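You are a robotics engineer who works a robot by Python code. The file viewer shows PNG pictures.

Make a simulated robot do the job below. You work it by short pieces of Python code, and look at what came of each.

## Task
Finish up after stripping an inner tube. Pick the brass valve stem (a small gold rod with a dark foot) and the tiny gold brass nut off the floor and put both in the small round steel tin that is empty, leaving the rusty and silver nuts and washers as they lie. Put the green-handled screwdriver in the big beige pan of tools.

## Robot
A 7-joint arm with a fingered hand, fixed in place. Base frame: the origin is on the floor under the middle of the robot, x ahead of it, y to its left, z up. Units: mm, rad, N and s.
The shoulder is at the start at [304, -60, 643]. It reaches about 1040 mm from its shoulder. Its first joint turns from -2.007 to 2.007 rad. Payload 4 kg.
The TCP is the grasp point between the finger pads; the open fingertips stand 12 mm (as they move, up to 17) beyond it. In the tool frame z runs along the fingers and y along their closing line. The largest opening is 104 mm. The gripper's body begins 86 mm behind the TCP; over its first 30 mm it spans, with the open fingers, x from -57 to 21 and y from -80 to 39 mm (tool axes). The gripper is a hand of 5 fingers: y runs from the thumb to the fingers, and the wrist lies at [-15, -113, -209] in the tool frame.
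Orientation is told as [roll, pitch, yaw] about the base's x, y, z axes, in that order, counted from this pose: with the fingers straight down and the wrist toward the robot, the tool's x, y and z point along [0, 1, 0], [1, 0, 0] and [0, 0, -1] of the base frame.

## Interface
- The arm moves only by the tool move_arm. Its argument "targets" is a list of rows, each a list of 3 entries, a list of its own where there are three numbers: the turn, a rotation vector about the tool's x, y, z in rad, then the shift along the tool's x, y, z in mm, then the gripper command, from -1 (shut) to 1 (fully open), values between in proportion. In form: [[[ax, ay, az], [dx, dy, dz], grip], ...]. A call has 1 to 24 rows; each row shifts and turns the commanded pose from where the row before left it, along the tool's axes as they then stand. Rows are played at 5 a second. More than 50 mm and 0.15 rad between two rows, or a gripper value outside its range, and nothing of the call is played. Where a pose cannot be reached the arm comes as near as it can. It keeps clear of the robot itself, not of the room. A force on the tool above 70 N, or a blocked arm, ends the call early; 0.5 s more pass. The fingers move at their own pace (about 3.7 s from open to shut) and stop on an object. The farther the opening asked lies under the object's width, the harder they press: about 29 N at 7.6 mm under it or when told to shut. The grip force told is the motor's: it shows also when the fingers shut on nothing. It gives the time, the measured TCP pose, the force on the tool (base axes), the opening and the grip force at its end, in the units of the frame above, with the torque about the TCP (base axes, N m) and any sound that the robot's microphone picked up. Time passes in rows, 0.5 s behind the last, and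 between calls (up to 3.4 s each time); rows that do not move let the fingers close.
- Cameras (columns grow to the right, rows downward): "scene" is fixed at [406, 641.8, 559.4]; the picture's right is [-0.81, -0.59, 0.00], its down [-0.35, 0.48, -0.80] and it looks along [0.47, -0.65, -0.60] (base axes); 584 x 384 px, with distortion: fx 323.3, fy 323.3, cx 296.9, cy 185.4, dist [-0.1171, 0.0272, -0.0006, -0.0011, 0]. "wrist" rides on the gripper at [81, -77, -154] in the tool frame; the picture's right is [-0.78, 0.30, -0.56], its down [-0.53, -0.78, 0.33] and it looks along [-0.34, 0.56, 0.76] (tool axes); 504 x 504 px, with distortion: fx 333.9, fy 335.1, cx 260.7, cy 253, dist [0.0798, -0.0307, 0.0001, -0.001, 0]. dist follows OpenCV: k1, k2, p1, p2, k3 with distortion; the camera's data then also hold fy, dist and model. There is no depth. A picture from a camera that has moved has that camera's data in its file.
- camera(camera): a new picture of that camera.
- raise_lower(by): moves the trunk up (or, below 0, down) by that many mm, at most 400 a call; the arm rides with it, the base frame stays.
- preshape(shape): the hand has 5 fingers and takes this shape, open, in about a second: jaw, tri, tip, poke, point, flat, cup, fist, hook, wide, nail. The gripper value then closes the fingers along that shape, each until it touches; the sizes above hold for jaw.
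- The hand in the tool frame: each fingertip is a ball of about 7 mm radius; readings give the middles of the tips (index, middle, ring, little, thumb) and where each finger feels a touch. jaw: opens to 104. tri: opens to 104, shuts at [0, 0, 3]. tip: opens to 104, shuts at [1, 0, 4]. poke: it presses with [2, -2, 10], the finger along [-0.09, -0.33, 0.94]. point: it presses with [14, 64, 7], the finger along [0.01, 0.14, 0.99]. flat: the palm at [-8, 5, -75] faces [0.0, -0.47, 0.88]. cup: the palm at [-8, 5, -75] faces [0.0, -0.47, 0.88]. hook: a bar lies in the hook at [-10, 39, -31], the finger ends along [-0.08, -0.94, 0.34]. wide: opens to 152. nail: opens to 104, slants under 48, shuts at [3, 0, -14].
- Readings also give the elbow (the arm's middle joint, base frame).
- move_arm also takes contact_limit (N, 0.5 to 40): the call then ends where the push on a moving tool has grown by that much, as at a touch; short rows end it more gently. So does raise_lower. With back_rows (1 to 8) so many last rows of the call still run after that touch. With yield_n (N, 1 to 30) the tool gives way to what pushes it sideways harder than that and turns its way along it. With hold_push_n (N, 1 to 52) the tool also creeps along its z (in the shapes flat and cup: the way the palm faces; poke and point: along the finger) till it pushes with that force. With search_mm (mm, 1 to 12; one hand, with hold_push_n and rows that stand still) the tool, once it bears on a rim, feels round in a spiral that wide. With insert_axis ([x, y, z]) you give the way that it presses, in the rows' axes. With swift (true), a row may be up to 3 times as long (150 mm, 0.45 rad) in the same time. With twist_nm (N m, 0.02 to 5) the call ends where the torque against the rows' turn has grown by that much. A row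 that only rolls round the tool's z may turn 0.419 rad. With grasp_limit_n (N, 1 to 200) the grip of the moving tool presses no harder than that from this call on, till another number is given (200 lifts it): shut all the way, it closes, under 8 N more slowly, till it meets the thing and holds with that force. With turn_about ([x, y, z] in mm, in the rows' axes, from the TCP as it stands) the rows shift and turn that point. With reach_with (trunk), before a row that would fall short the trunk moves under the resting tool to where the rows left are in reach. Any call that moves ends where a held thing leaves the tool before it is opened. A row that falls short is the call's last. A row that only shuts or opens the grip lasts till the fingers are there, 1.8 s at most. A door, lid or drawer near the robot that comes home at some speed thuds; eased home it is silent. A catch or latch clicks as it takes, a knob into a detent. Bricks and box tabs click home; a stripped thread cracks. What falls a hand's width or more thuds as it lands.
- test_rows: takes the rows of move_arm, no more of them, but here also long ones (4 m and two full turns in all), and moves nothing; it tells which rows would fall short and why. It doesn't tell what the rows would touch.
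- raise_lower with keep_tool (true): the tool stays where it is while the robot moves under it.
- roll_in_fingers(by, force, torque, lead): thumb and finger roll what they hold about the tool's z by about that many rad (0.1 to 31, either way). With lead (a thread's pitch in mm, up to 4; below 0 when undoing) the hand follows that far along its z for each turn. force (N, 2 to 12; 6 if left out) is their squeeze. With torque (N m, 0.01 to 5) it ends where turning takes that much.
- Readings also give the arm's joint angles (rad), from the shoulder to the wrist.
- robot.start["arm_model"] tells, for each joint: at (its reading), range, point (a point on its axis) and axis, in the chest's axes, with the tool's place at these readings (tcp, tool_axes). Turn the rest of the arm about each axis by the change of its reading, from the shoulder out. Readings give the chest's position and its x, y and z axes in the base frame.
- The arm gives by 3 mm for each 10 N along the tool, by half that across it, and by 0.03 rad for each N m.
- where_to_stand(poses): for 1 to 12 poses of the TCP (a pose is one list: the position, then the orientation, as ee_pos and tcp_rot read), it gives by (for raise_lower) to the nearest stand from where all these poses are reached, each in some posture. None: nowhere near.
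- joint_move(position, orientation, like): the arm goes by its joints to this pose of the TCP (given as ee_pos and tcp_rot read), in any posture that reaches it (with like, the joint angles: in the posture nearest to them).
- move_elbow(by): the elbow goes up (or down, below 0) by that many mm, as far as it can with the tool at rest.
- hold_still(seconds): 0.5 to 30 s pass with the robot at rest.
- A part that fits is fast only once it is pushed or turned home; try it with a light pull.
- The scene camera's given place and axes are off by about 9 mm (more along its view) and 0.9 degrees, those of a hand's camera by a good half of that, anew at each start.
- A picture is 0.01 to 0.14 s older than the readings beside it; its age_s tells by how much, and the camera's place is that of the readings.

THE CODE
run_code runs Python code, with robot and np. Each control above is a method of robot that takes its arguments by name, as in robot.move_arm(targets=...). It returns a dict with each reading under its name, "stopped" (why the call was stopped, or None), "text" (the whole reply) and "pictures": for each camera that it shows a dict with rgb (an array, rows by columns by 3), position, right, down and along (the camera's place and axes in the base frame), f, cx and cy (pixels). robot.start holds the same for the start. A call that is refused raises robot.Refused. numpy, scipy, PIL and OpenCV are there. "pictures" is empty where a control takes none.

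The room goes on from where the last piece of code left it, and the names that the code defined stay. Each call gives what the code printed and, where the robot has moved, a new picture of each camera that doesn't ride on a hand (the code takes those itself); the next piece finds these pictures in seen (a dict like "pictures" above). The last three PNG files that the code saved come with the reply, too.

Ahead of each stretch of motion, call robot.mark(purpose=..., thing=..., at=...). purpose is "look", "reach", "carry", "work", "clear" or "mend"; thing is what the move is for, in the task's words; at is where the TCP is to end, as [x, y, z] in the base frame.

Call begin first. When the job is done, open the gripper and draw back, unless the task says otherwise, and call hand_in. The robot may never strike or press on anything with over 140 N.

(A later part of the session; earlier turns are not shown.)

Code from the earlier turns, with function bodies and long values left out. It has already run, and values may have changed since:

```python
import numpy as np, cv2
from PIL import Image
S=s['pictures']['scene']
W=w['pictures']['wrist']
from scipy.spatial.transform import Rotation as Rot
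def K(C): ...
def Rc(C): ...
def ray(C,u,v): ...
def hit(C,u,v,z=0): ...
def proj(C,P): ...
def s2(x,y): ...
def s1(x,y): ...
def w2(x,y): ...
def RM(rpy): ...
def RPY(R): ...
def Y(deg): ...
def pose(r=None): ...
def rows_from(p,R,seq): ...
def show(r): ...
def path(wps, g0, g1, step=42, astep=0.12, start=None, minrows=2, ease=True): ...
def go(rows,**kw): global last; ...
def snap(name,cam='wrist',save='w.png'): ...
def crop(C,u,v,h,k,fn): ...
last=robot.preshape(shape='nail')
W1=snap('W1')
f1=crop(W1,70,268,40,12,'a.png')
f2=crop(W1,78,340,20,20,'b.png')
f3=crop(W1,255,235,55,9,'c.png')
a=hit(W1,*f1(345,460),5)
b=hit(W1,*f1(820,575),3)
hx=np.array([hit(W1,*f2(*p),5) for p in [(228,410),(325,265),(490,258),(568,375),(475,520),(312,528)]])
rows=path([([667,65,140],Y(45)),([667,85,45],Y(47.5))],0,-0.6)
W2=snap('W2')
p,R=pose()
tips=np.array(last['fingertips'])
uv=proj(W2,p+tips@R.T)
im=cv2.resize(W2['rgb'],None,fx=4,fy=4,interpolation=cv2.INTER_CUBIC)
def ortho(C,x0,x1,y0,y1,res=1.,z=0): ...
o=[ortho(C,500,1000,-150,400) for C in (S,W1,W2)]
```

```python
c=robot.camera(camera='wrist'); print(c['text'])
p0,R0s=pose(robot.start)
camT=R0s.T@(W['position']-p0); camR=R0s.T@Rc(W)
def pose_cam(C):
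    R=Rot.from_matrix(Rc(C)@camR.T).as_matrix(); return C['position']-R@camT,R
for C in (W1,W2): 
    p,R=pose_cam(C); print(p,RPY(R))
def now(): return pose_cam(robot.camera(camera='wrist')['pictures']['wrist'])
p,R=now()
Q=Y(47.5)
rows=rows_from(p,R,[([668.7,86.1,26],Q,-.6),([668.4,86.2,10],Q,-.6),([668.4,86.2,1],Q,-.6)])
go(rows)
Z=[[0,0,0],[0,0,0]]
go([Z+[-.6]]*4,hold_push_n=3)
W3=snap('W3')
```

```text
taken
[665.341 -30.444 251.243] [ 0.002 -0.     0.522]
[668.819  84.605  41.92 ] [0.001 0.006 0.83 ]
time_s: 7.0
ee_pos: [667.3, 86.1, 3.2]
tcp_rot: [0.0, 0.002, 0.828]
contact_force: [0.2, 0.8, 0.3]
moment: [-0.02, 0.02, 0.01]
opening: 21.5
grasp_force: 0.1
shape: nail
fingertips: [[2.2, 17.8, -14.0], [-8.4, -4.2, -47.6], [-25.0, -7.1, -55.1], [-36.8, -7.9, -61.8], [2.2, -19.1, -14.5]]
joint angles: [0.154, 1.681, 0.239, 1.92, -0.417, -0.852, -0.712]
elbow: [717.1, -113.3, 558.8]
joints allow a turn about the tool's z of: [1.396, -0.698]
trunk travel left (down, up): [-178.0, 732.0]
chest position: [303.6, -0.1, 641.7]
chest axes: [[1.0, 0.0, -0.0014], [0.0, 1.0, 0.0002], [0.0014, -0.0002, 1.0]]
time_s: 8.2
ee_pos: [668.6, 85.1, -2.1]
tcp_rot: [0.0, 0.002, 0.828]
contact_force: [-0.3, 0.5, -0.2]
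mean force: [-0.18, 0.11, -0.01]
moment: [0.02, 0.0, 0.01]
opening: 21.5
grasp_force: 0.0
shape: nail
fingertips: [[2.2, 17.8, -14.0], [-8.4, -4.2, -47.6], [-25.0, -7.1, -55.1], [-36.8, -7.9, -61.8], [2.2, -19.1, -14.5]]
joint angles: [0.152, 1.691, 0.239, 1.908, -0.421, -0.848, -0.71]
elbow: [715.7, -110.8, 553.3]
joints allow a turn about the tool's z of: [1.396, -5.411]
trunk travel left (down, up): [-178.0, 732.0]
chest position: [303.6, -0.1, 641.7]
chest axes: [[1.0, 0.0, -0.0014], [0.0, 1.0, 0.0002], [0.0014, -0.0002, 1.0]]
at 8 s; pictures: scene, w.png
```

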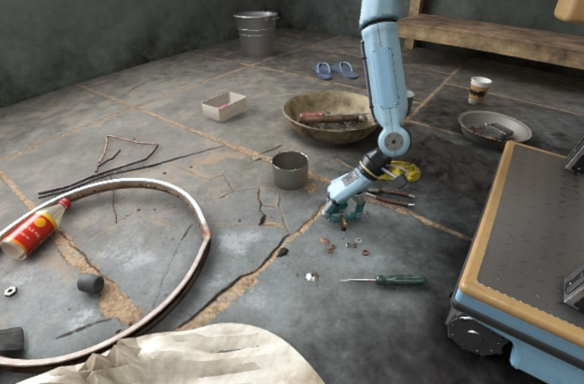

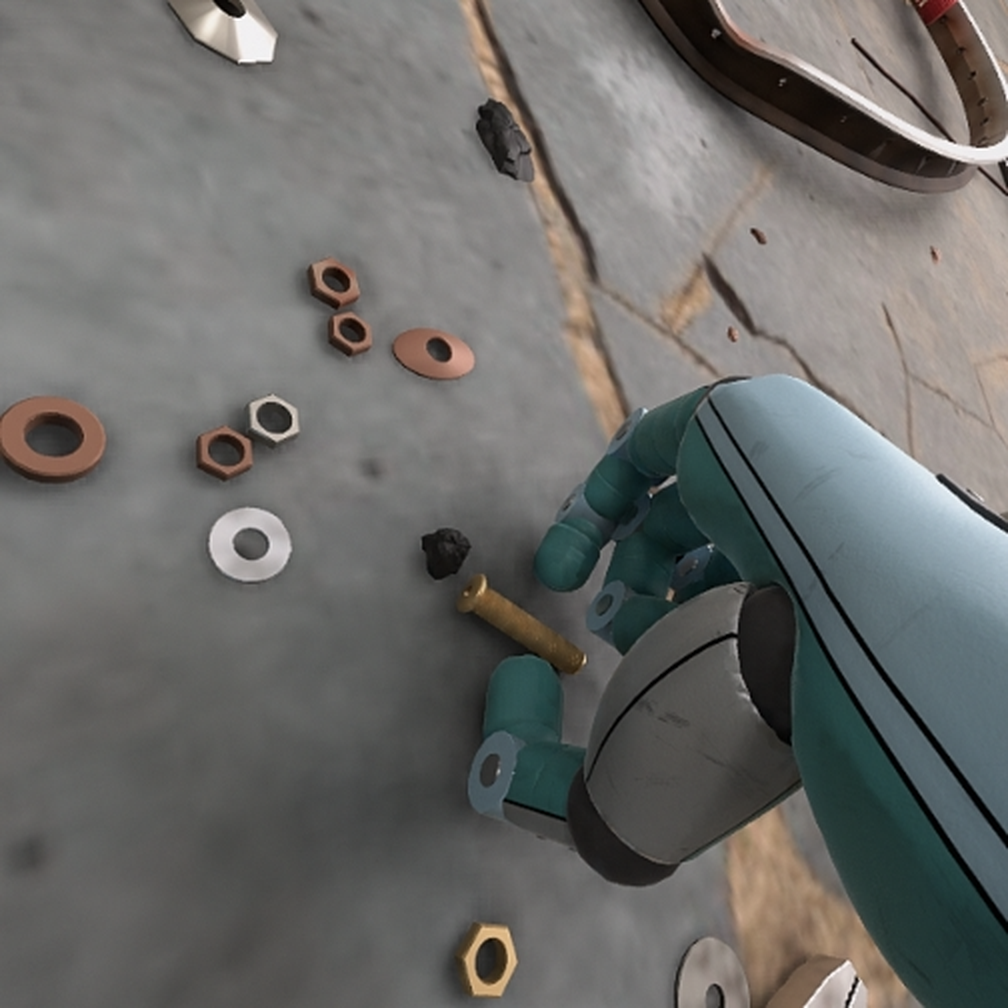

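```python
r=go([Z+[-.6]]*6,hold_push_n=3)
if r.get('mean force',r['contact_force'])[2]>1.2 or r['contact_force'][2]>2:
    go([Z+[-1]]*6,hold_push_n=3,grasp_limit_n=5)
W4=snap('W4')
```

```text
time_s: 9.8
ee_pos: [668.4, 84.9, -7.5]
tcp_rot: [0.0, 0.002, 0.828]
contact_force: [-1.0, -1.1, -0.3]
mean force: [0.05, 0.04, -0.13]
moment: [0.01, 0.01, 0.0]
opening: 21.5
grasp_force: 0.0
shape: nail
fingertips: [[2.2, 17.8, -14.0], [-8.4, -4.2, -47.6], [-25.0, -7.1, -55.1], [-36.8, -7.9, -61.8], [2.2, -19.1, -14.5]]
joint angles: [0.152, 1.702, 0.237, 1.894, -0.424, -0.846, -0.709]
elbow: [717.0, -114.9, 548.4]
joints allow a turn about the tool's z of: [1.396, -5.411]
trunk travel left (down, up): [-178.0, 732.0]
chest position: [303.6, -0.1, 641.7]
chest axes: [[1.0, 0.0, -0.0014], [0.0, 1.0, 0.0002], [0.0014, -0.0002, 1.0]]
at 10 s; pictures: scene, w.png
```

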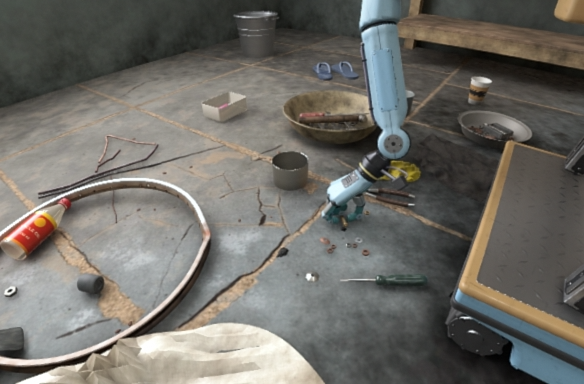

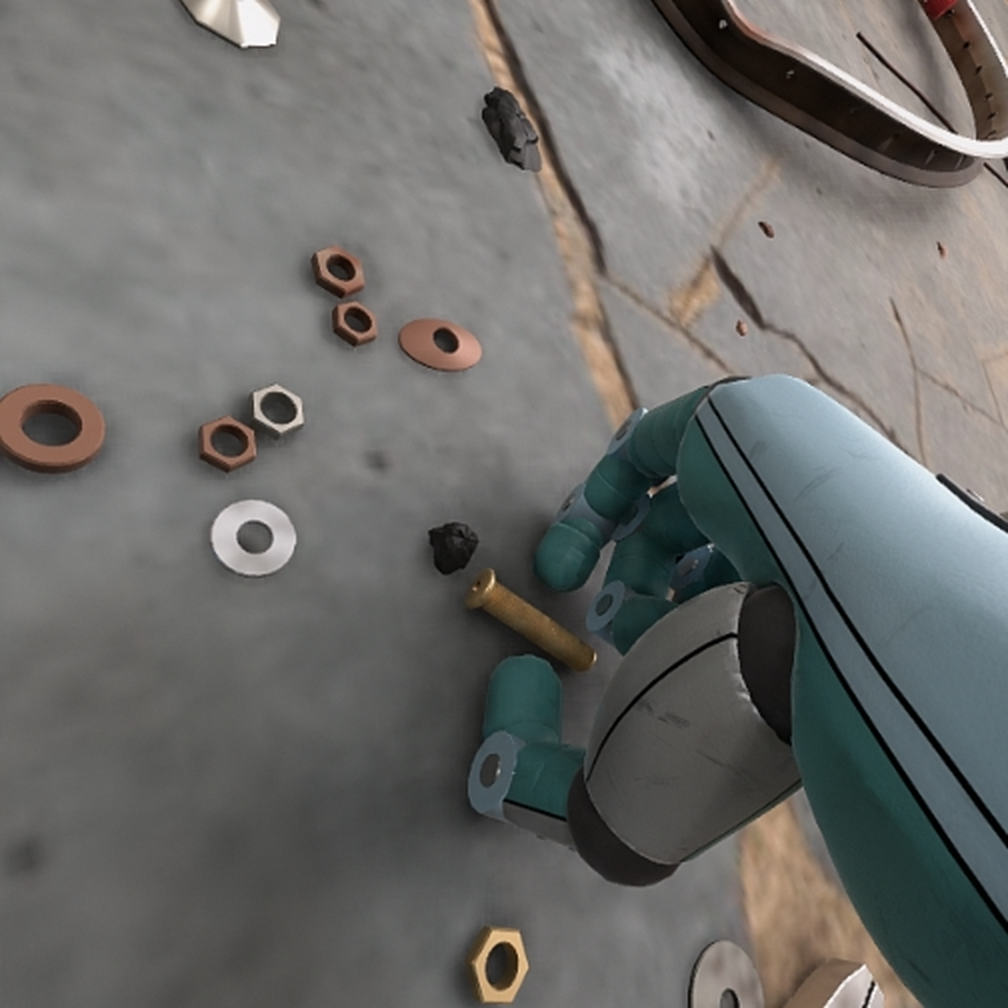

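```python
r=go([Z+[-.6]]*5,hold_push_n=3)
if r.get('mean force',r['contact_force'])[2]>1.2 or r['contact_force'][2]>2:
    go([Z+[-1]]*6,hold_push_n=3,grasp_limit_n=5)
W5=snap('W5')
```

```text
time_s: 11.0
ee_pos: [668.8, 85.2, -7.9]
tcp_rot: [0.0, 0.0, 0.828]
contact_force: [-0.6, 1.0, 3.9]
mean force: [-0.18, 0.11, 2.93]
moment: [0.03, -0.02, 0.02]
opening: 21.1
grasp_force: 0.0
shape: nail
fingertips: [[3.0, 16.7, -13.8], [-8.4, -4.2, -47.6], [-25.0, -7.1, -55.1], [-36.8, -7.9, -61.8], [2.4, -19.4, -15.3]]
touch: [[5.4, 14.0, -6.9], -, -, -, [2.8, -19.2, -6.6]]
joint angles: [0.152, 1.703, 0.237, 1.89, -0.428, -0.846, -0.707]
elbow: [717.0, -114.9, 548.4]
joints allow a turn about the tool's z of: [1.396, -5.411]
trunk travel left (down, up): [-178.0, 732.0]
chest position: [303.6, -0.1, 641.7]
chest axes: [[1.0, 0.0, -0.0013], [0.0, 1.0, 0.0002], [0.0013, -0.0002, 1.0]]
time_s: 13.6
ee_pos: [669.1, 85.6, -6.9]
tcp_rot: [0.001, 0.002, 0.828]
contact_force: [0.4, 0.8, 5.1]
mean force: [0.63, 0.55, 2.4]
moment: [0.05, 0.01, 0.02]
opening: 2.3
grasp_force: 5.2
shape: nail
fingertips: [[4.0, 6.4, -14.1], [-7.8, -3.1, -56.0], [-24.9, -6.3, -62.4], [-37.0, -5.9, -69.4], [3.8, -10.3, -16.2]]
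touch: [[4.9, 5.6, -8.7], -, -, -, [2.9, -5.1, -12.2]]
joint angles: [0.152, 1.702, 0.237, 1.892, -0.426, -0.845, -0.707]
elbow: [713.9, -115.6, 549.1]
joints allow a turn about the tool's z of: [1.396, -5.411]
trunk travel left (down, up): [-178.0, 732.0]
chest position: [303.5, -0.1, 641.8]
chest axes: [[1.0, 0.0, -0.0013], [0.0, 1.0, 0.0002], [0.0013, -0.0002, 1.0]]
at 14 s; pictures: scene, w.png
```

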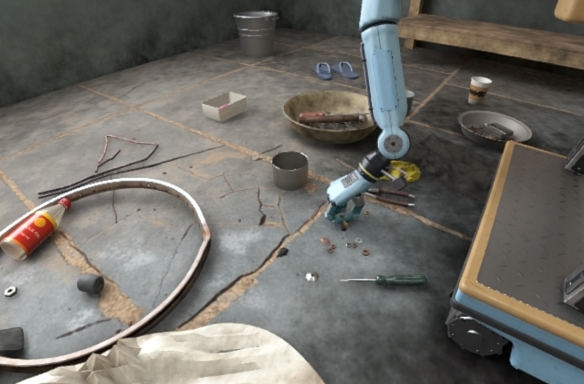

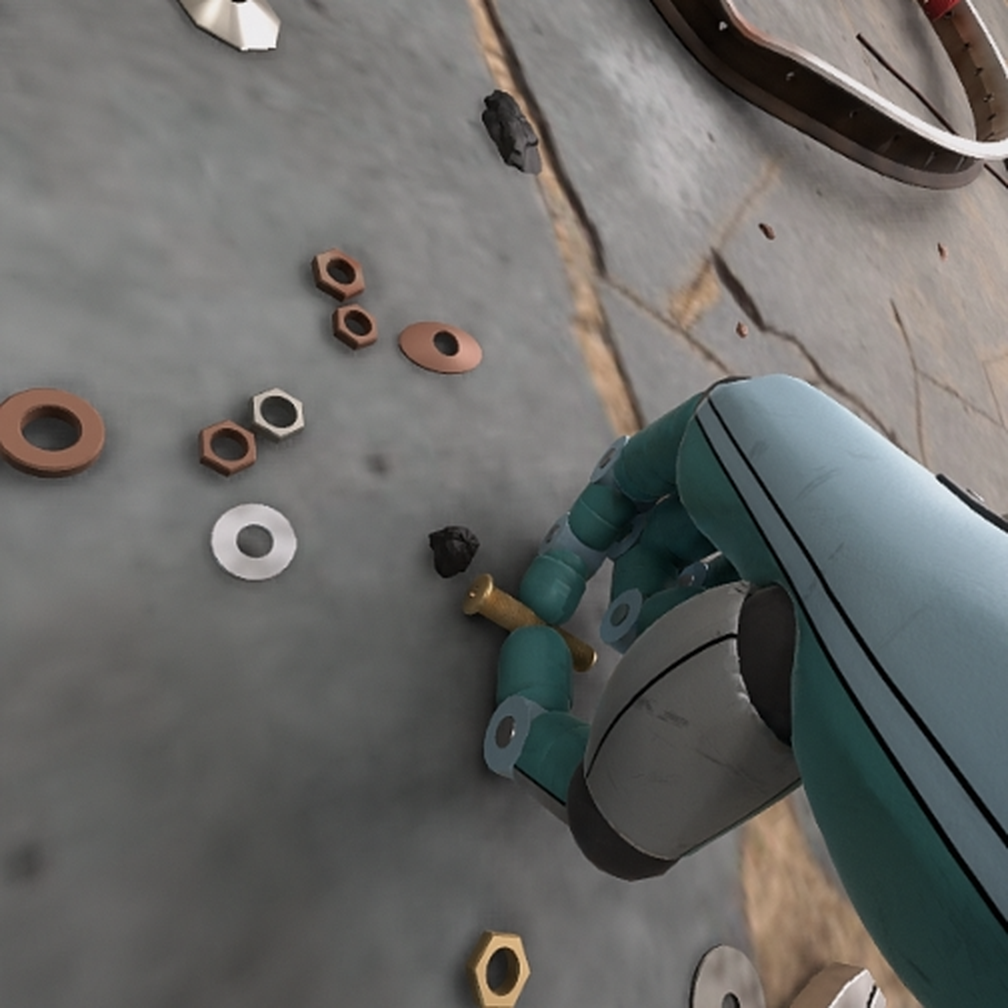

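```python
from scipy.optimize import least_squares
rimW=[f3(*p) for p in [(530,128),(430,157),(365,215),(335,290),(329,390),(360,505),(430,615),(520,698),(620,740),(862,420),(825,335),(740,225),(640,155)]]
baseW=[f3(*p) for p in [(120,520),(135,640),(200,750),(290,830),(135,430)]]
inW=[f3(*p) for p in [(360,314),(450,345),(540,420),(605,520),(640,640)]]
def res(x):
    r=[np.linalg.norm(hit(W1,*u,x[3])[:2]-x[:2])-x[2] for u in rimW]
    r+=[np.linalg.norm(hit(W1,*u,0)[:2]-x[:2])-x[4] for u in baseW]
    r+=[np.linalg.norm(hit(W1,*u,2)[:2]-x[:2])-x[4]+1 for u in inW]
    return r
o=least_squares(res,[880,20,50,70,50]); print(o.x,o.fun)
tin=o.x
robot.mark(purpose='carry',thing='brass valve stem',at=[float(tin[0]),float(tin[1]),35])
go([[[0,0,0],[0,0,-8],-1]]*4)
W6=snap('W6')
```

```text
[882.731  20.665  51.91   68.409  51.714] [-0.006 -0.913 -0.377 -0.284  0.226  0.475  0.2    0.358 -0.366  0.105  0.091  0.208  0.284 -0.253  0.451 -0.278 -0.531  0.523  0.397  0.354 -0.483
 -0.68   0.5  ]
time_s: 14.9
ee_pos: [667.4, 85.6, 23.2]
tcp_rot: [0.0, 0.002, 0.828]
contact_force: [-0.6, 0.7, -0.3]
moment: [0.02, -0.02, -0.01]
opening: 1.3
grasp_force: 4.6
shape: nail
fingertips: [[4.0, 6.4, -14.1], [-7.8, -3.1, -56.0], [-25.4, -5.4, -63.9], [-37.0, -5.9, -69.4], [2.7, -9.9, -15.1]]
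touch: [[1.4, 1.0, -10.4], -, -, -, [2.4, -5.8, -11.4]]
joint angles: [0.15, 1.635, 0.241, 1.976, -0.403, -0.864, -0.714]
elbow: [721.1, -111.2, 576.7]
joints allow a turn about the tool's z of: [1.571, -0.698]
trunk travel left (down, up): [-178.0, 732.0]
chest position: [303.6, -0.1, 641.7]
chest axes: [[1.0, 0.0, -0.0014], [0.0, 1.0, 0.0002], [0.0014, -0.0002, 1.0]]
at 15 s; pictures: scene, w.png
```

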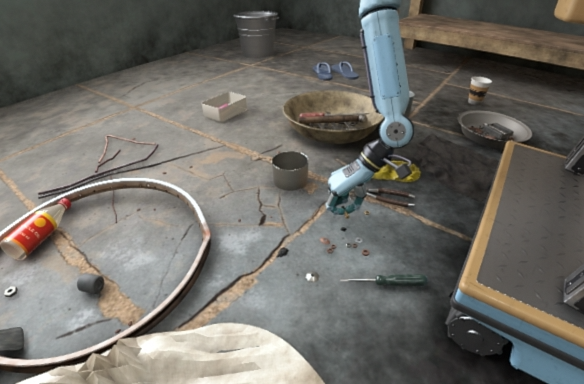

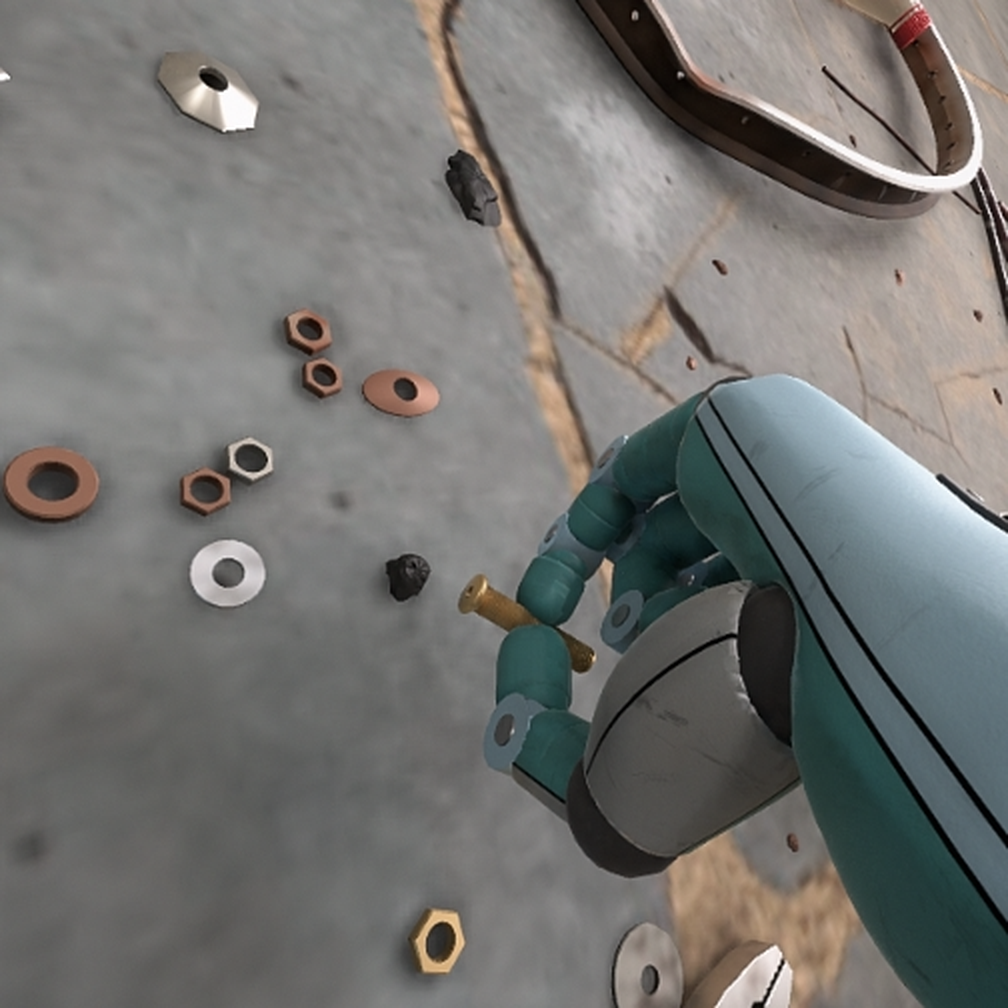

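```python
def toolpt(C,u,v,x):
    p,R=pose_cam(C); d=R.T@ray(C,u+1.3,v-4); return camT+d*(x-camT[0])/d[0]
for n,uv,x in [('thumb IP',(505,737),13),('idx DIP',(553,535),11),('idx PIP',(610,462),13),('mid DIP',(622,615),0),('thumb edge',(565,810),3),('thumb base edge',(600,868),3),('thumb base edge2',(640,877),3),('thumb base edge3',(790,785),3),('idx edge',(690,395),4),('knuckle',(770,375),6)]:
    print(n,toolpt(W6,*w2(*uv),x))
C=seen['scene']; crop(C,355,185,50,10,'a.png')
for C_,uv in((W2,(397,936)),(W3,(488,959)),(W4,(499,964)),(W6,(437,940))): print(hit(C_,*w2(*uv),4))
f=crop(W6,218,470,25,16,'b.png')
```

```text
thumb IP [ 13.    -35.95  -32.241]
idx DIP [ 11.     21.589 -20.537]
idx PIP [ 13.     35.501 -41.195]
mid DIP [  0.     -2.852 -43.531]
thumb edge [  3.    -46.388 -44.244]
thumb base edge [  3.    -55.396 -57.302]
thumb base edge2 [  3.    -56.062 -66.826]
thumb base edge3 [  3.    -43.063 -92.098]
idx edge [  4.     58.636 -55.059]
knuckle [  6.     43.954 -82.586]
[629.502  21.581   4.   ]
[630.699  20.147   4.   ]
[629.63  21.94   4.  ]
[632.164  21.39    4.   ]
at 15 s; pictures: a.png, b.png
```

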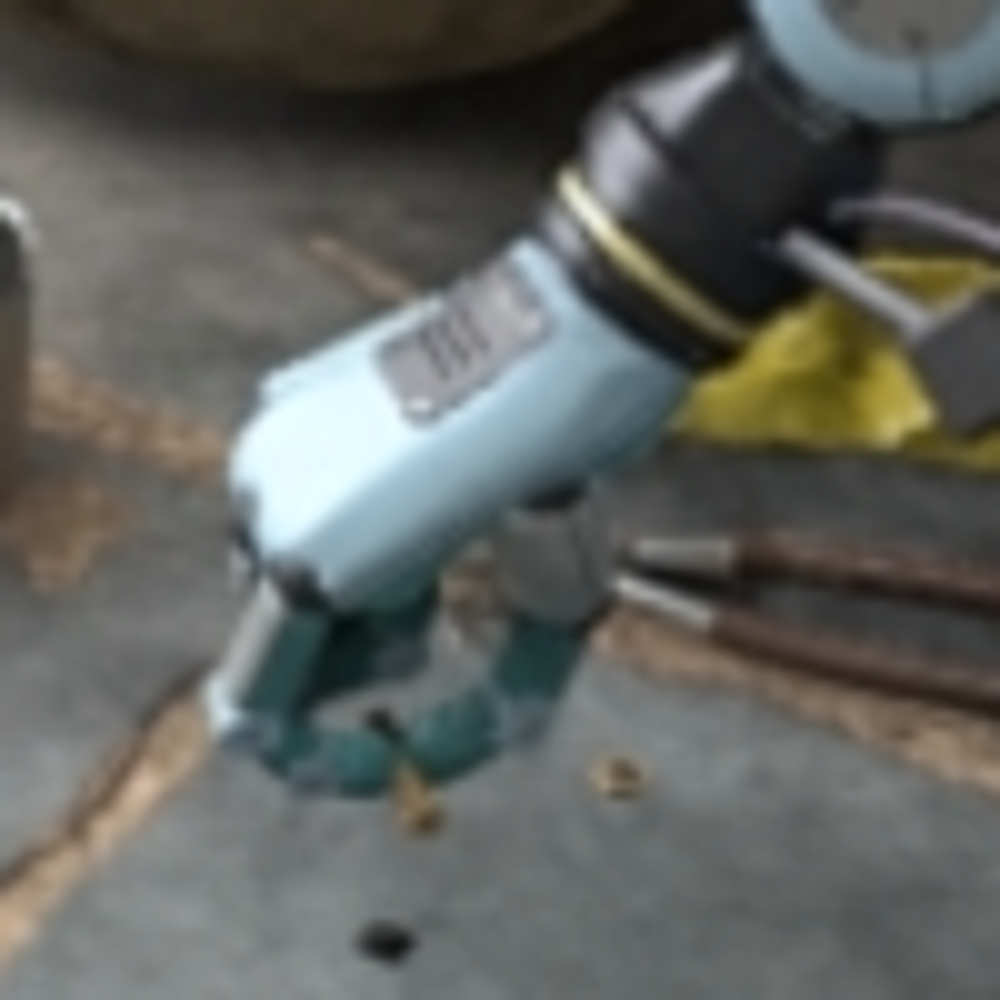

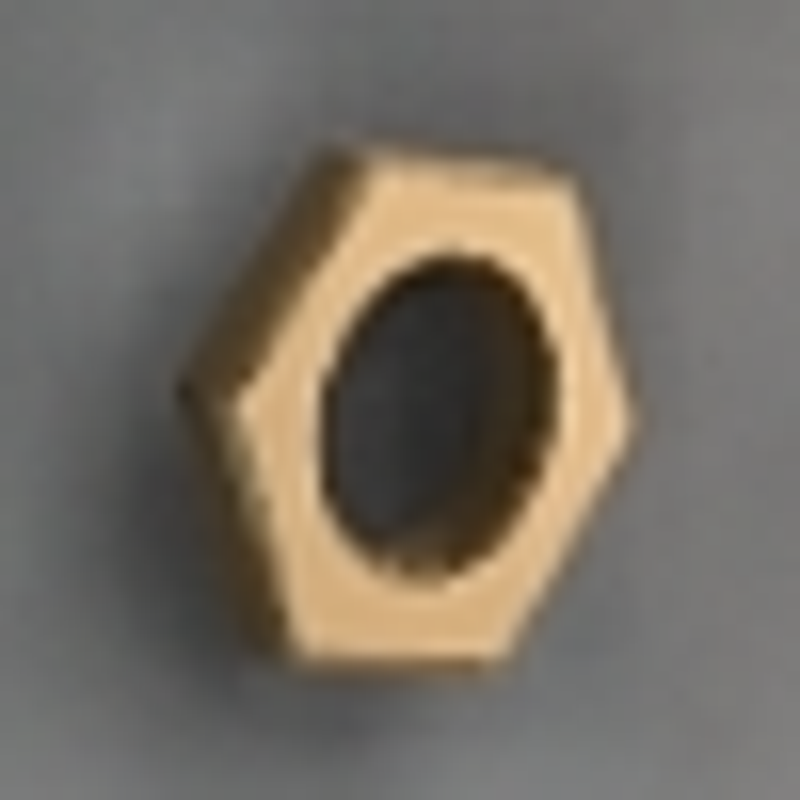

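```python
Q=Y(45)
rows=path([([700,77,85],Y(47)),([800,49,108],Y(46)),([870,29,102],Q),([886,25,80],Q)],-1,-1,step=33,start=now()); print(len(rows))
print(robot.test_rows(targets=rows+[[[0,0,0],[0,0,40],-1]])['text'])
t=robot.test_rows(targets=rows+[[[0,0,0],[0,0,40],-1]])
if 'every row is in reach' in t['text']:
    go(rows); W7=snap('W7')
```

```text
10
every row is in reach
fingertips at the last pose, as now bent (base frame): [[887.0, 33.0, 55.0], [889.0, 18.0, 98.0], [899.0, 5.0, 105.0], [907.0, -4.0, 110.0], [876.0, 21.0, 56.0]]
time_s: 17.5
ee_pos: [885.4, 24.6, 80.9]
tcp_rot: [0.0, -0.003, 0.789]
contact_force: [0.9, 0.3, -0.6]
moment: [0.0, -0.03, -0.01]
opening: 1.3
grasp_force: 4.9
shape: nail
fingertips: [[4.0, 6.4, -14.1], [-7.8, -3.1, -56.0], [-25.4, -5.4, -63.9], [-37.0, -5.9, -69.4], [2.7, -9.9, -15.1]]
touch: [[1.4, 0.9, -9.7], -, -, -, [3.2, -6.0, -11.4]]
joint angles: [0.356, 1.513, 0.428, 1.578, -0.66, -0.272, -0.515]
elbow: [706.1, -192.5, 633.9]
joints allow a turn about the tool's z of: [6.283, -0.698]
trunk travel left (down, up): [-178.0, 732.0]
chest position: [303.7, 0.1, 642.8]
chest axes: [[1.0, -0.0001, -0.0015], [0.0001, 1.0, 0.0004], [0.0015, -0.0004, 1.0]]
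at 18 s; pictures: scene, w.png
```

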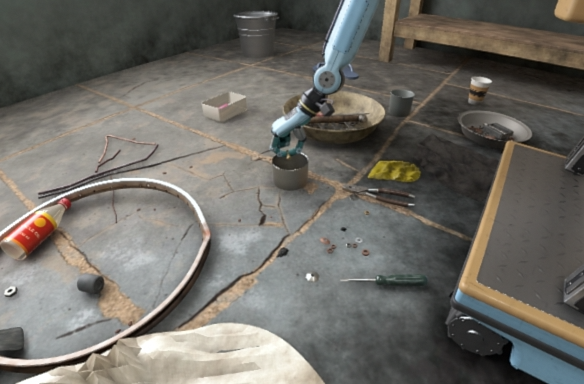

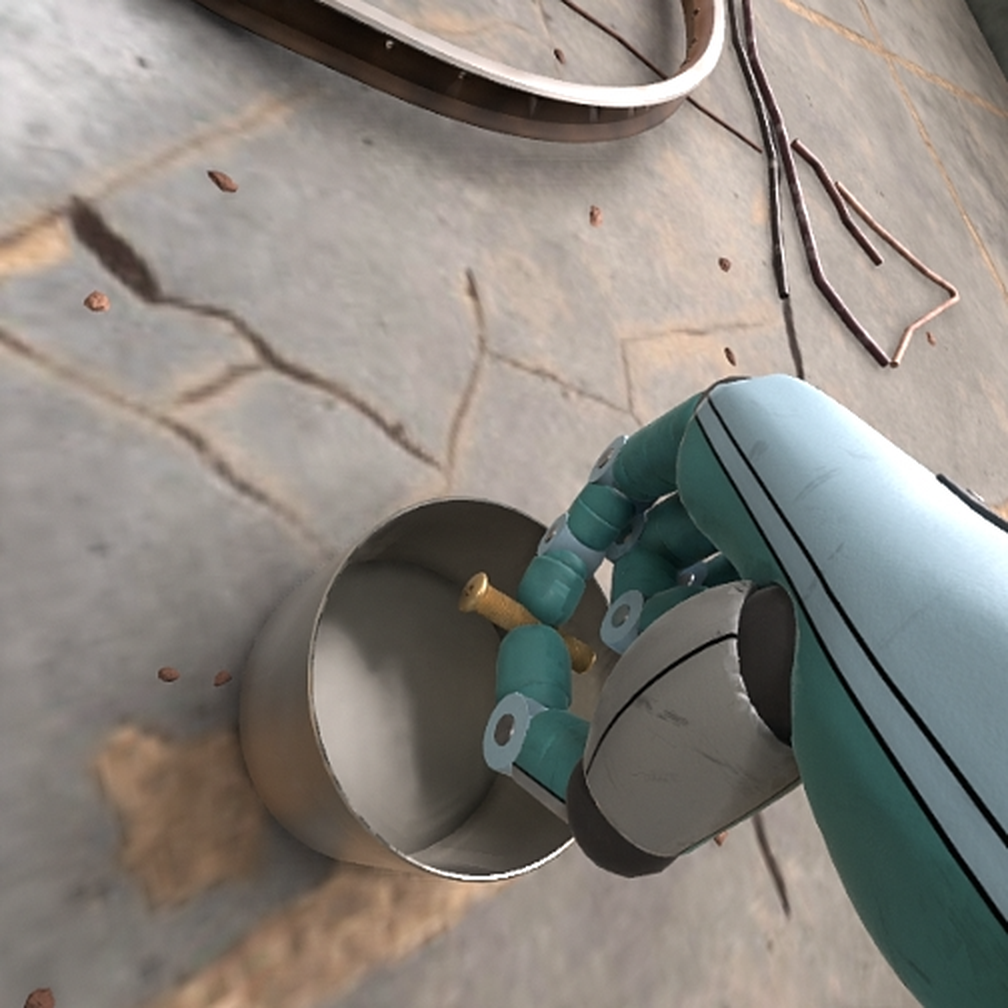

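```python
rim7=[w2(*p) for p in [(455,498),(400,513),(345,560),(318,620),(310,690),(326,760),(365,825),(420,866),(480,879),(530,868),(570,843),(520,513),(605,600)]]
def res(x):
    r=[np.linalg.norm(hit(W1,*u,x[3])[:2]-x[:2])-x[2] for u in rimW]
    r+=[np.linalg.norm(hit(W7,*u,x[3])[:2]-x[:2])-x[2] for u in rim7]
    return r
o=least_squares(res,[880,20,50,70]); print(o.x,o.fun)
o=least_squares(lambda x:[np.linalg.norm(hit(W7,*u,68.4)[:2]-x[:2])-x[2] for u in rim7],[880,20,50]); print(o.x,o.fun)
print(now()[0])
```

```text
[879.762  19.226  51.254  71.368] [ 1.421  0.551  0.935  0.799  0.967  0.796  0.069 -0.176 -1.206 -0.017  0.347  1.003  1.472 -1.491 -1.481 -0.832 -0.71  -0.197 -0.142  0.169  0.266
  0.262  0.114  0.206 -1.923 -1.202]
[881.12   18.225  51.484] [ 0.108 -0.116  0.163 -0.056  0.141 -0.084  0.005 -0.023 -0.044 -0.117  0.125 -0.235  0.134]
[885.672  24.645  81.209]
at 18 s; pictures: none, as the robot has not moved
```

```python
p,R=now()
robot.mark(purpose='carry',thing='brass valve stem',at=[887,21.5,43])
r=go(rows_from(p,R,[([886.7,22.5,68],Q,-1),([887,21.5,55],Q,-1),([887,21.5,43],Q,-1)]),contact_limit=3)
W8=snap('W8',save='a.png')
if not r['stopped']:
    robot.mark(purpose='clear',thing='brass valve stem',at=[885,21,95])
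    go([Z+[-.72]]*2)
    W9=snap('W9')
```

```text
time_s: 19.6
ee_pos: [887.2, 22.5, 43.4]
tcp_rot: [0.0, -0.003, 0.789]
contact_force: [0.1, -0.1, 0.2]
moment: [0.02, -0.02, -0.02]
opening: 1.2
grasp_force: 5.2
shape: nail
fingertips: [[4.0, 6.4, -14.1], [-7.8, -3.1, -56.0], [-25.4, -5.4, -63.9], [-37.0, -5.9, -69.4], [2.7, -9.9, -15.1]]
touch: [[2.3, 1.5, -10.4], -, -, -, [3.0, -4.5, -12.4]]
joint angles: [0.367, 1.609, 0.442, 1.482, -0.707, -0.255, -0.518]
elbow: [704.6, -194.4, 593.3]
joints allow a turn about the tool's z of: [6.283, -0.349]
trunk travel left (down, up): [-178.0, 732.0]
chest position: [303.6, 0.1, 642.9]
chest axes: [[1.0, 0.0, -0.0015], [0.0, 1.0, 0.0004], [0.0015, -0.0004, 1.0]]
time_s: 21.4
ee_pos: [887.1, 22.6, 43.0]
tcp_rot: [0.0, -0.003, 0.789]
contact_force: [0.2, 0.1, 0.1]
mean force: [-0.18, -0.38, -0.13]
moment: [-0.02, 0.01, 0.0]
opening: 14.6
grasp_force: 0.1
shape: nail
fingertips: [[2.9, 14.4, -13.0], [-8.3, -3.9, -47.5], [-24.9, -6.8, -56.0], [-37.2, -7.1, -64.0], [3.0, -15.2, -16.0]]
joint angles: [0.365, 1.609, 0.442, 1.482, -0.705, -0.255, -0.518]
elbow: [703.0, -193.3, 591.0]
joints allow a turn about the tool's z of: [6.283, -0.349]
trunk travel left (down, up): [-178.0, 732.0]
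chest position: [303.7, 0.1, 642.8]
chest axes: [[1.0, 0.0, -0.0015], [0.0, 1.0, 0.0004], [0.0015, -0.0004, 1.0]]
at 21 s; pictures: scene, a.png, w.png
```

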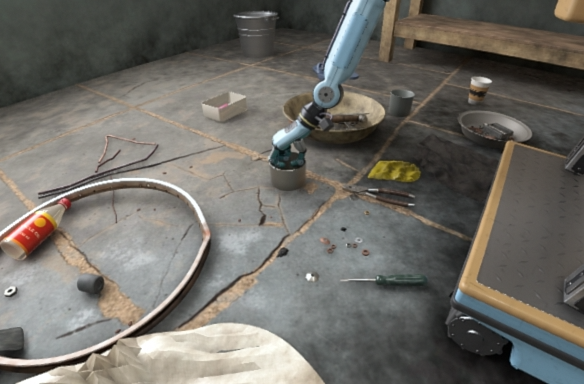

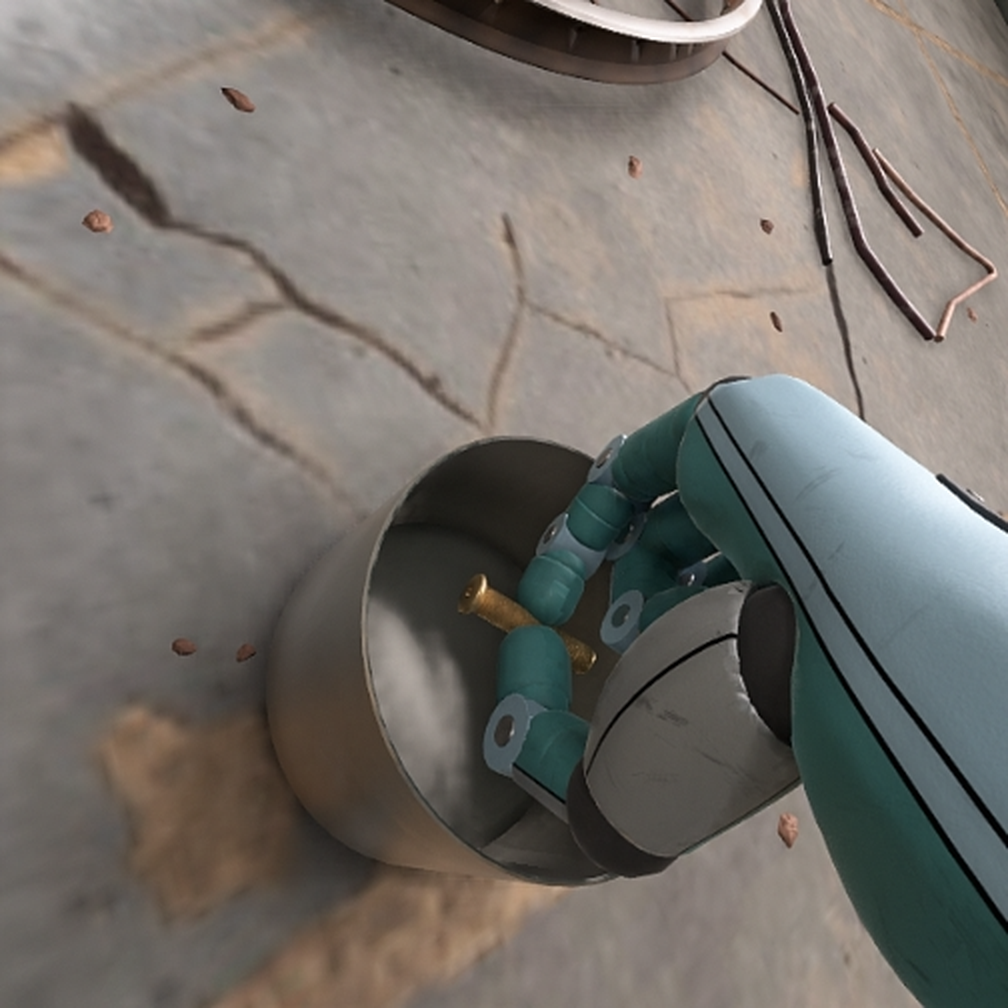

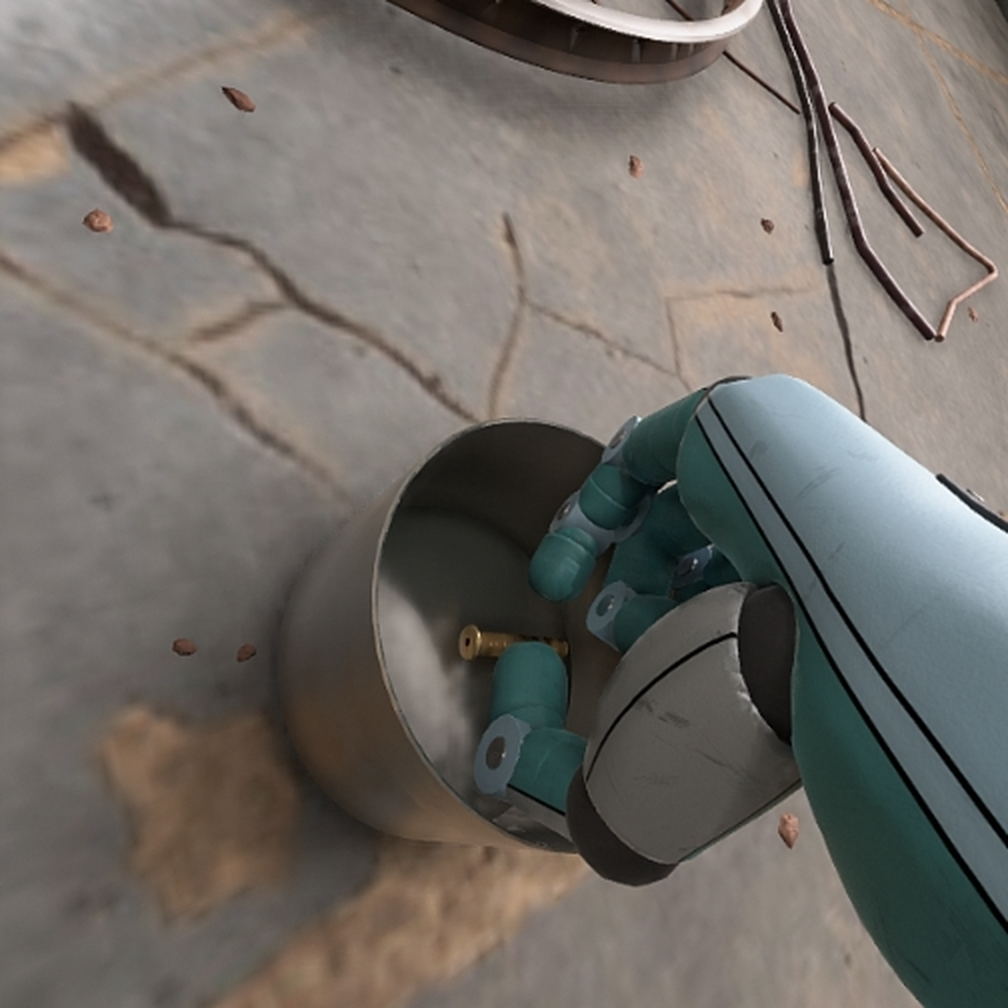

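```python
rim8=[w2(*p) for p in [(510,437),(450,453),(400,502),(373,565),(364,640),(380,725),(420,800),(480,852),(560,883),(580,452)]]
rim9=[w2(*p) for p in [(520,419),(460,434),(410,480),(383,545),(375,610),(388,690),(430,770),(490,824),(560,850),(590,437)]]
for C,rm in((W8,rim8),(W9,rim9)):
    o=least_squares(lambda x:[np.linalg.norm(hit(C,*u,68.4)[:2]-x[:2])-x[2] for u in rm],[880,20,50]); print(o.x,o.fun)
hx=np.array([hit(W6,*f(*p),4) for p in [(235,405),(372,152),(575,170),(638,420),(503,660),(295,660)]]); print(hx.mean(0))
for i in range(3): v=hx[i+3]-hx[i]; print(np.linalg.norm(v),np.degrees(np.arctan2(v[1],v[0])))
Q=Y(60)
nut=np.array([632.2,23.2,0]); tgt=nut-Q@np.array([3,-1,0]); print(tgt)
p,R=now()
robot.mark(purpose='reach',thing='brass nut',at=[float(tgt[0]),float(tgt[1]),-7])
up=(p+[-1.5,-1.5,36],R)
rows=rows_from(p,R,[(p+[-1,-1,14],R,-.72),(up[0],R,-.72)])
rows+=path([([850,21,102],Y(47)),([760,22,100],Y(54)),([660,22,65],Q),(tgt+[0,0,22],Q)],-.72,-.55,step=38,start=up); print(len(rows))
go(rows); W10=snap('W10')
```

```text
[882.143  18.838  52.075] [-0.021  0.148 -0.201 -0.28   0.134  0.305  0.253 -0.482  0.098  0.046]
[886.19   23.204  52.401] [ 0.061 -0.145 -0.268 -0.399  0.116  0.512  0.391 -0.145 -0.368  0.244]
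[632.972  20.864   4.   ]
13.950893358979277 -28.35084111615632
14.196818855209658 -89.48349498767942
14.398100387890873 -149.2208661225681
[635.298  22.566   0.   ]
11
time_s: 24.1
ee_pos: [635.7, 22.5, 22.0]
tcp_rot: [-0.004, -0.004, 1.042]
contact_force: [-0.1, 0.0, -0.1]
moment: [0.0, 0.0, 0.04]
opening: 22.5
grasp_force: 0.0
shape: nail
fingertips: [[1.9, 19.0, -12.6], [-8.3, -3.9, -47.5], [-24.9, -6.8, -56.0], [-35.6, -9.0, -61.9], [3.5, -19.7, -15.4]]
joint angles: [0.337, 1.641, 0.185, 1.995, -0.7, -0.752, -0.827]
elbow: [702.7, -194.3, 575.4]
joints allow a turn about the tool's z of: [1.222, -5.061]
trunk travel left (down, up): [-178.0, 732.0]
chest position: [303.7, 0.1, 642.3]
chest axes: [[1.0, 0.0, -0.0014], [0.0, 1.0, 0.0004], [0.0014, -0.0004, 1.0]]
at 24 s; pictures: scene, w.png
```

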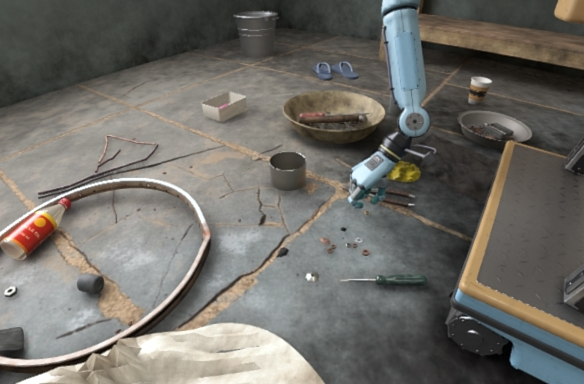

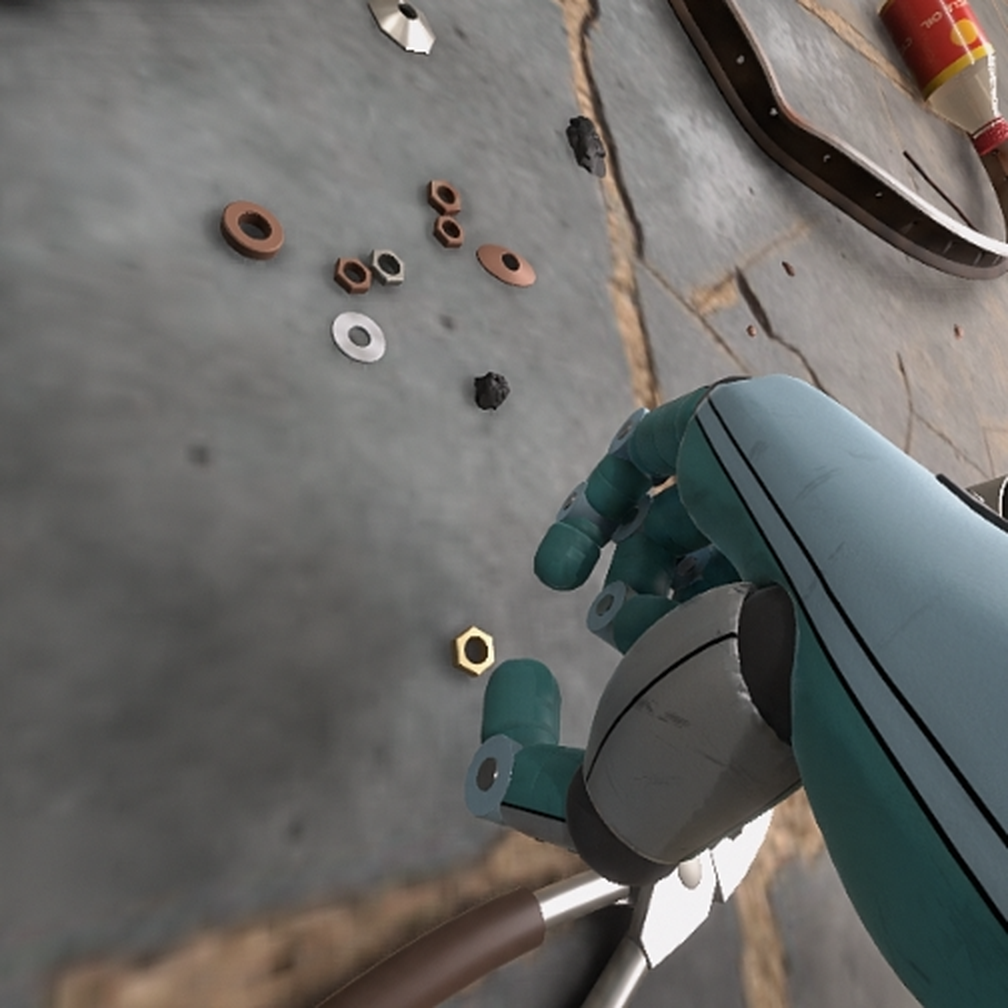

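```python
def tool_z(u,v,z):
    d=camR@(Rc(W).T@ray(W,u,v)); return camT+d*(z-camT[2])/d[2]
print('closed tips',tool_z(*w2(548,597),-14.1),tool_z(*w2(532,657),-15.1))
print('open tips',tool_z(*w2(561,562),-13.5),tool_z(*w2(523,692),-15))
print('stem axis in W6',tool_z(*w2(472,594),-13),tool_z(*w2(588,661),-11))
p,R=pose_cam(W10); n=hit(W10,*w2(474.5,650),4); print(p,n,R.T@(n-p))
```

```text
closed tips [  3.127   5.985 -14.1  ] [  2.878 -11.584 -15.1  ]
open tips [  2.218  17.989 -13.5  ] [  2.308 -20.553 -15.   ]
stem axis in W6 [ 23.282  -4.411 -13.   ] [-16.375  -2.183 -11.   ]
[635.275  21.971  20.607] [629.871  20.41    4.   ] [ 3.977 -4.103 16.576]
at 24 s; pictures: none, as the robot has not moved
```

```python
go([[[0,0,0],[.5,-.8,12],-.55],[[0,0,0],[.2,-.4,10],-.55],[[0,0,0],[0,0,5],-.55]])
r=go([Z+[-.55]]*6,hold_push_n=3)
W11=snap('W11',save='a.png')
if 'touch' in r and r['contact_force'][2]>1.5:
    go([Z+[-1]]*4,hold_push_n=3,grasp_limit_n=5)
    W12=snap('W12')
```

```text
time_s: 25.0
ee_pos: [633.4, 24.2, -6.5]
tcp_rot: [-0.004, -0.004, 1.042]
contact_force: [0.0, 1.0, 1.2]
moment: [0.0, 0.03, -0.01]
opening: 22.6
grasp_force: 0.1
shape: nail
fingertips: [[2.9, 17.5, -14.4], [-8.3, -3.9, -47.5], [-24.9, -6.8, -56.0], [-35.6, -9.0, -61.9], [3.5, -19.7, -15.4]]
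touch: [[5.7, 13.5, -6.2], -, -, -, -]
joint angles: [0.335, 1.702, 0.182, 1.923, -0.719, -0.744, -0.815]
elbow: [699.9, -191.1, 547.7]
joints allow a turn about the tool's z of: [1.047, -5.061]
trunk travel left (down, up): [-178.0, 732.0]
chest position: [303.7, 0.1, 642.3]
chest axes: [[1.0, 0.0, -0.0014], [0.0, 1.0, 0.0004], [0.0014, -0.0004, 1.0]]
time_s: 26.6
ee_pos: [635.2, 23.9, -8.3]
tcp_rot: [-0.004, -0.004, 1.042]
contact_force: [-1.5, 0.9, 3.5]
mean force: [-0.24, 0.09, 2.03]
moment: [0.01, 0.0, -0.01]
opening: 24.5
grasp_force: 0.0
shape: nail
fingertips: [[2.1, 18.7, -14.5], [-8.3, -3.9, -47.5], [-24.9, -6.8, -56.0], [-35.6, -9.0, -61.9], [1.3, -20.2, -15.2]]
touch: [[6.5, 13.6, -6.1], -, -, -, -]
joint angles: [0.335, 1.703, 0.182, 1.922, -0.719, -0.744, -0.815]
elbow: [698.2, -188.7, 547.2]
joints allow a turn about the tool's z of: [1.047, -5.061]
trunk travel left (down, up): [-178.0, 732.0]
chest position: [303.6, 0.1, 642.3]
chest axes: [[1.0, 0.0, -0.0013], [0.0, 1.0, 0.0004], [0.0013, -0.0004, 1.0]]
time_s: 28.7
ee_pos: [635.2, 24.2, -8.0]
tcp_rot: [-0.004, -0.004, 1.042]
contact_force: [1.0, 0.6, 3.8]
mean force: [0.57, 0.82, 3.3]
moment: [0.02, 0.02, -0.01]
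opening: 8.4
grasp_force: 5.4
shape: nail
fingertips: [[3.0, 9.0, -13.6], [-8.2, -3.2, -56.3], [-24.7, -6.2, -62.8], [-36.1, -8.5, -67.9], [3.2, -13.5, -14.7]]
touch: [[3.0, 8.2, -9.5], -, -, -, [2.4, -7.2, -10.5]]
joint angles: [0.335, 1.703, 0.182, 1.922, -0.719, -0.744, -0.815]
elbow: [698.2, -188.7, 547.2]
joints allow a turn about the tool's z of: [1.047, -5.061]
trunk travel left (down, up): [-178.0, 732.0]
chest position: [303.6, 0.1, 642.3]
chest axes: [[1.0, 0.0, -0.0013], [0.0, 1.0, 0.0004], [0.0013, -0.0004, 1.0]]
at 29 s; pictures: scene, a.png, w.png
```

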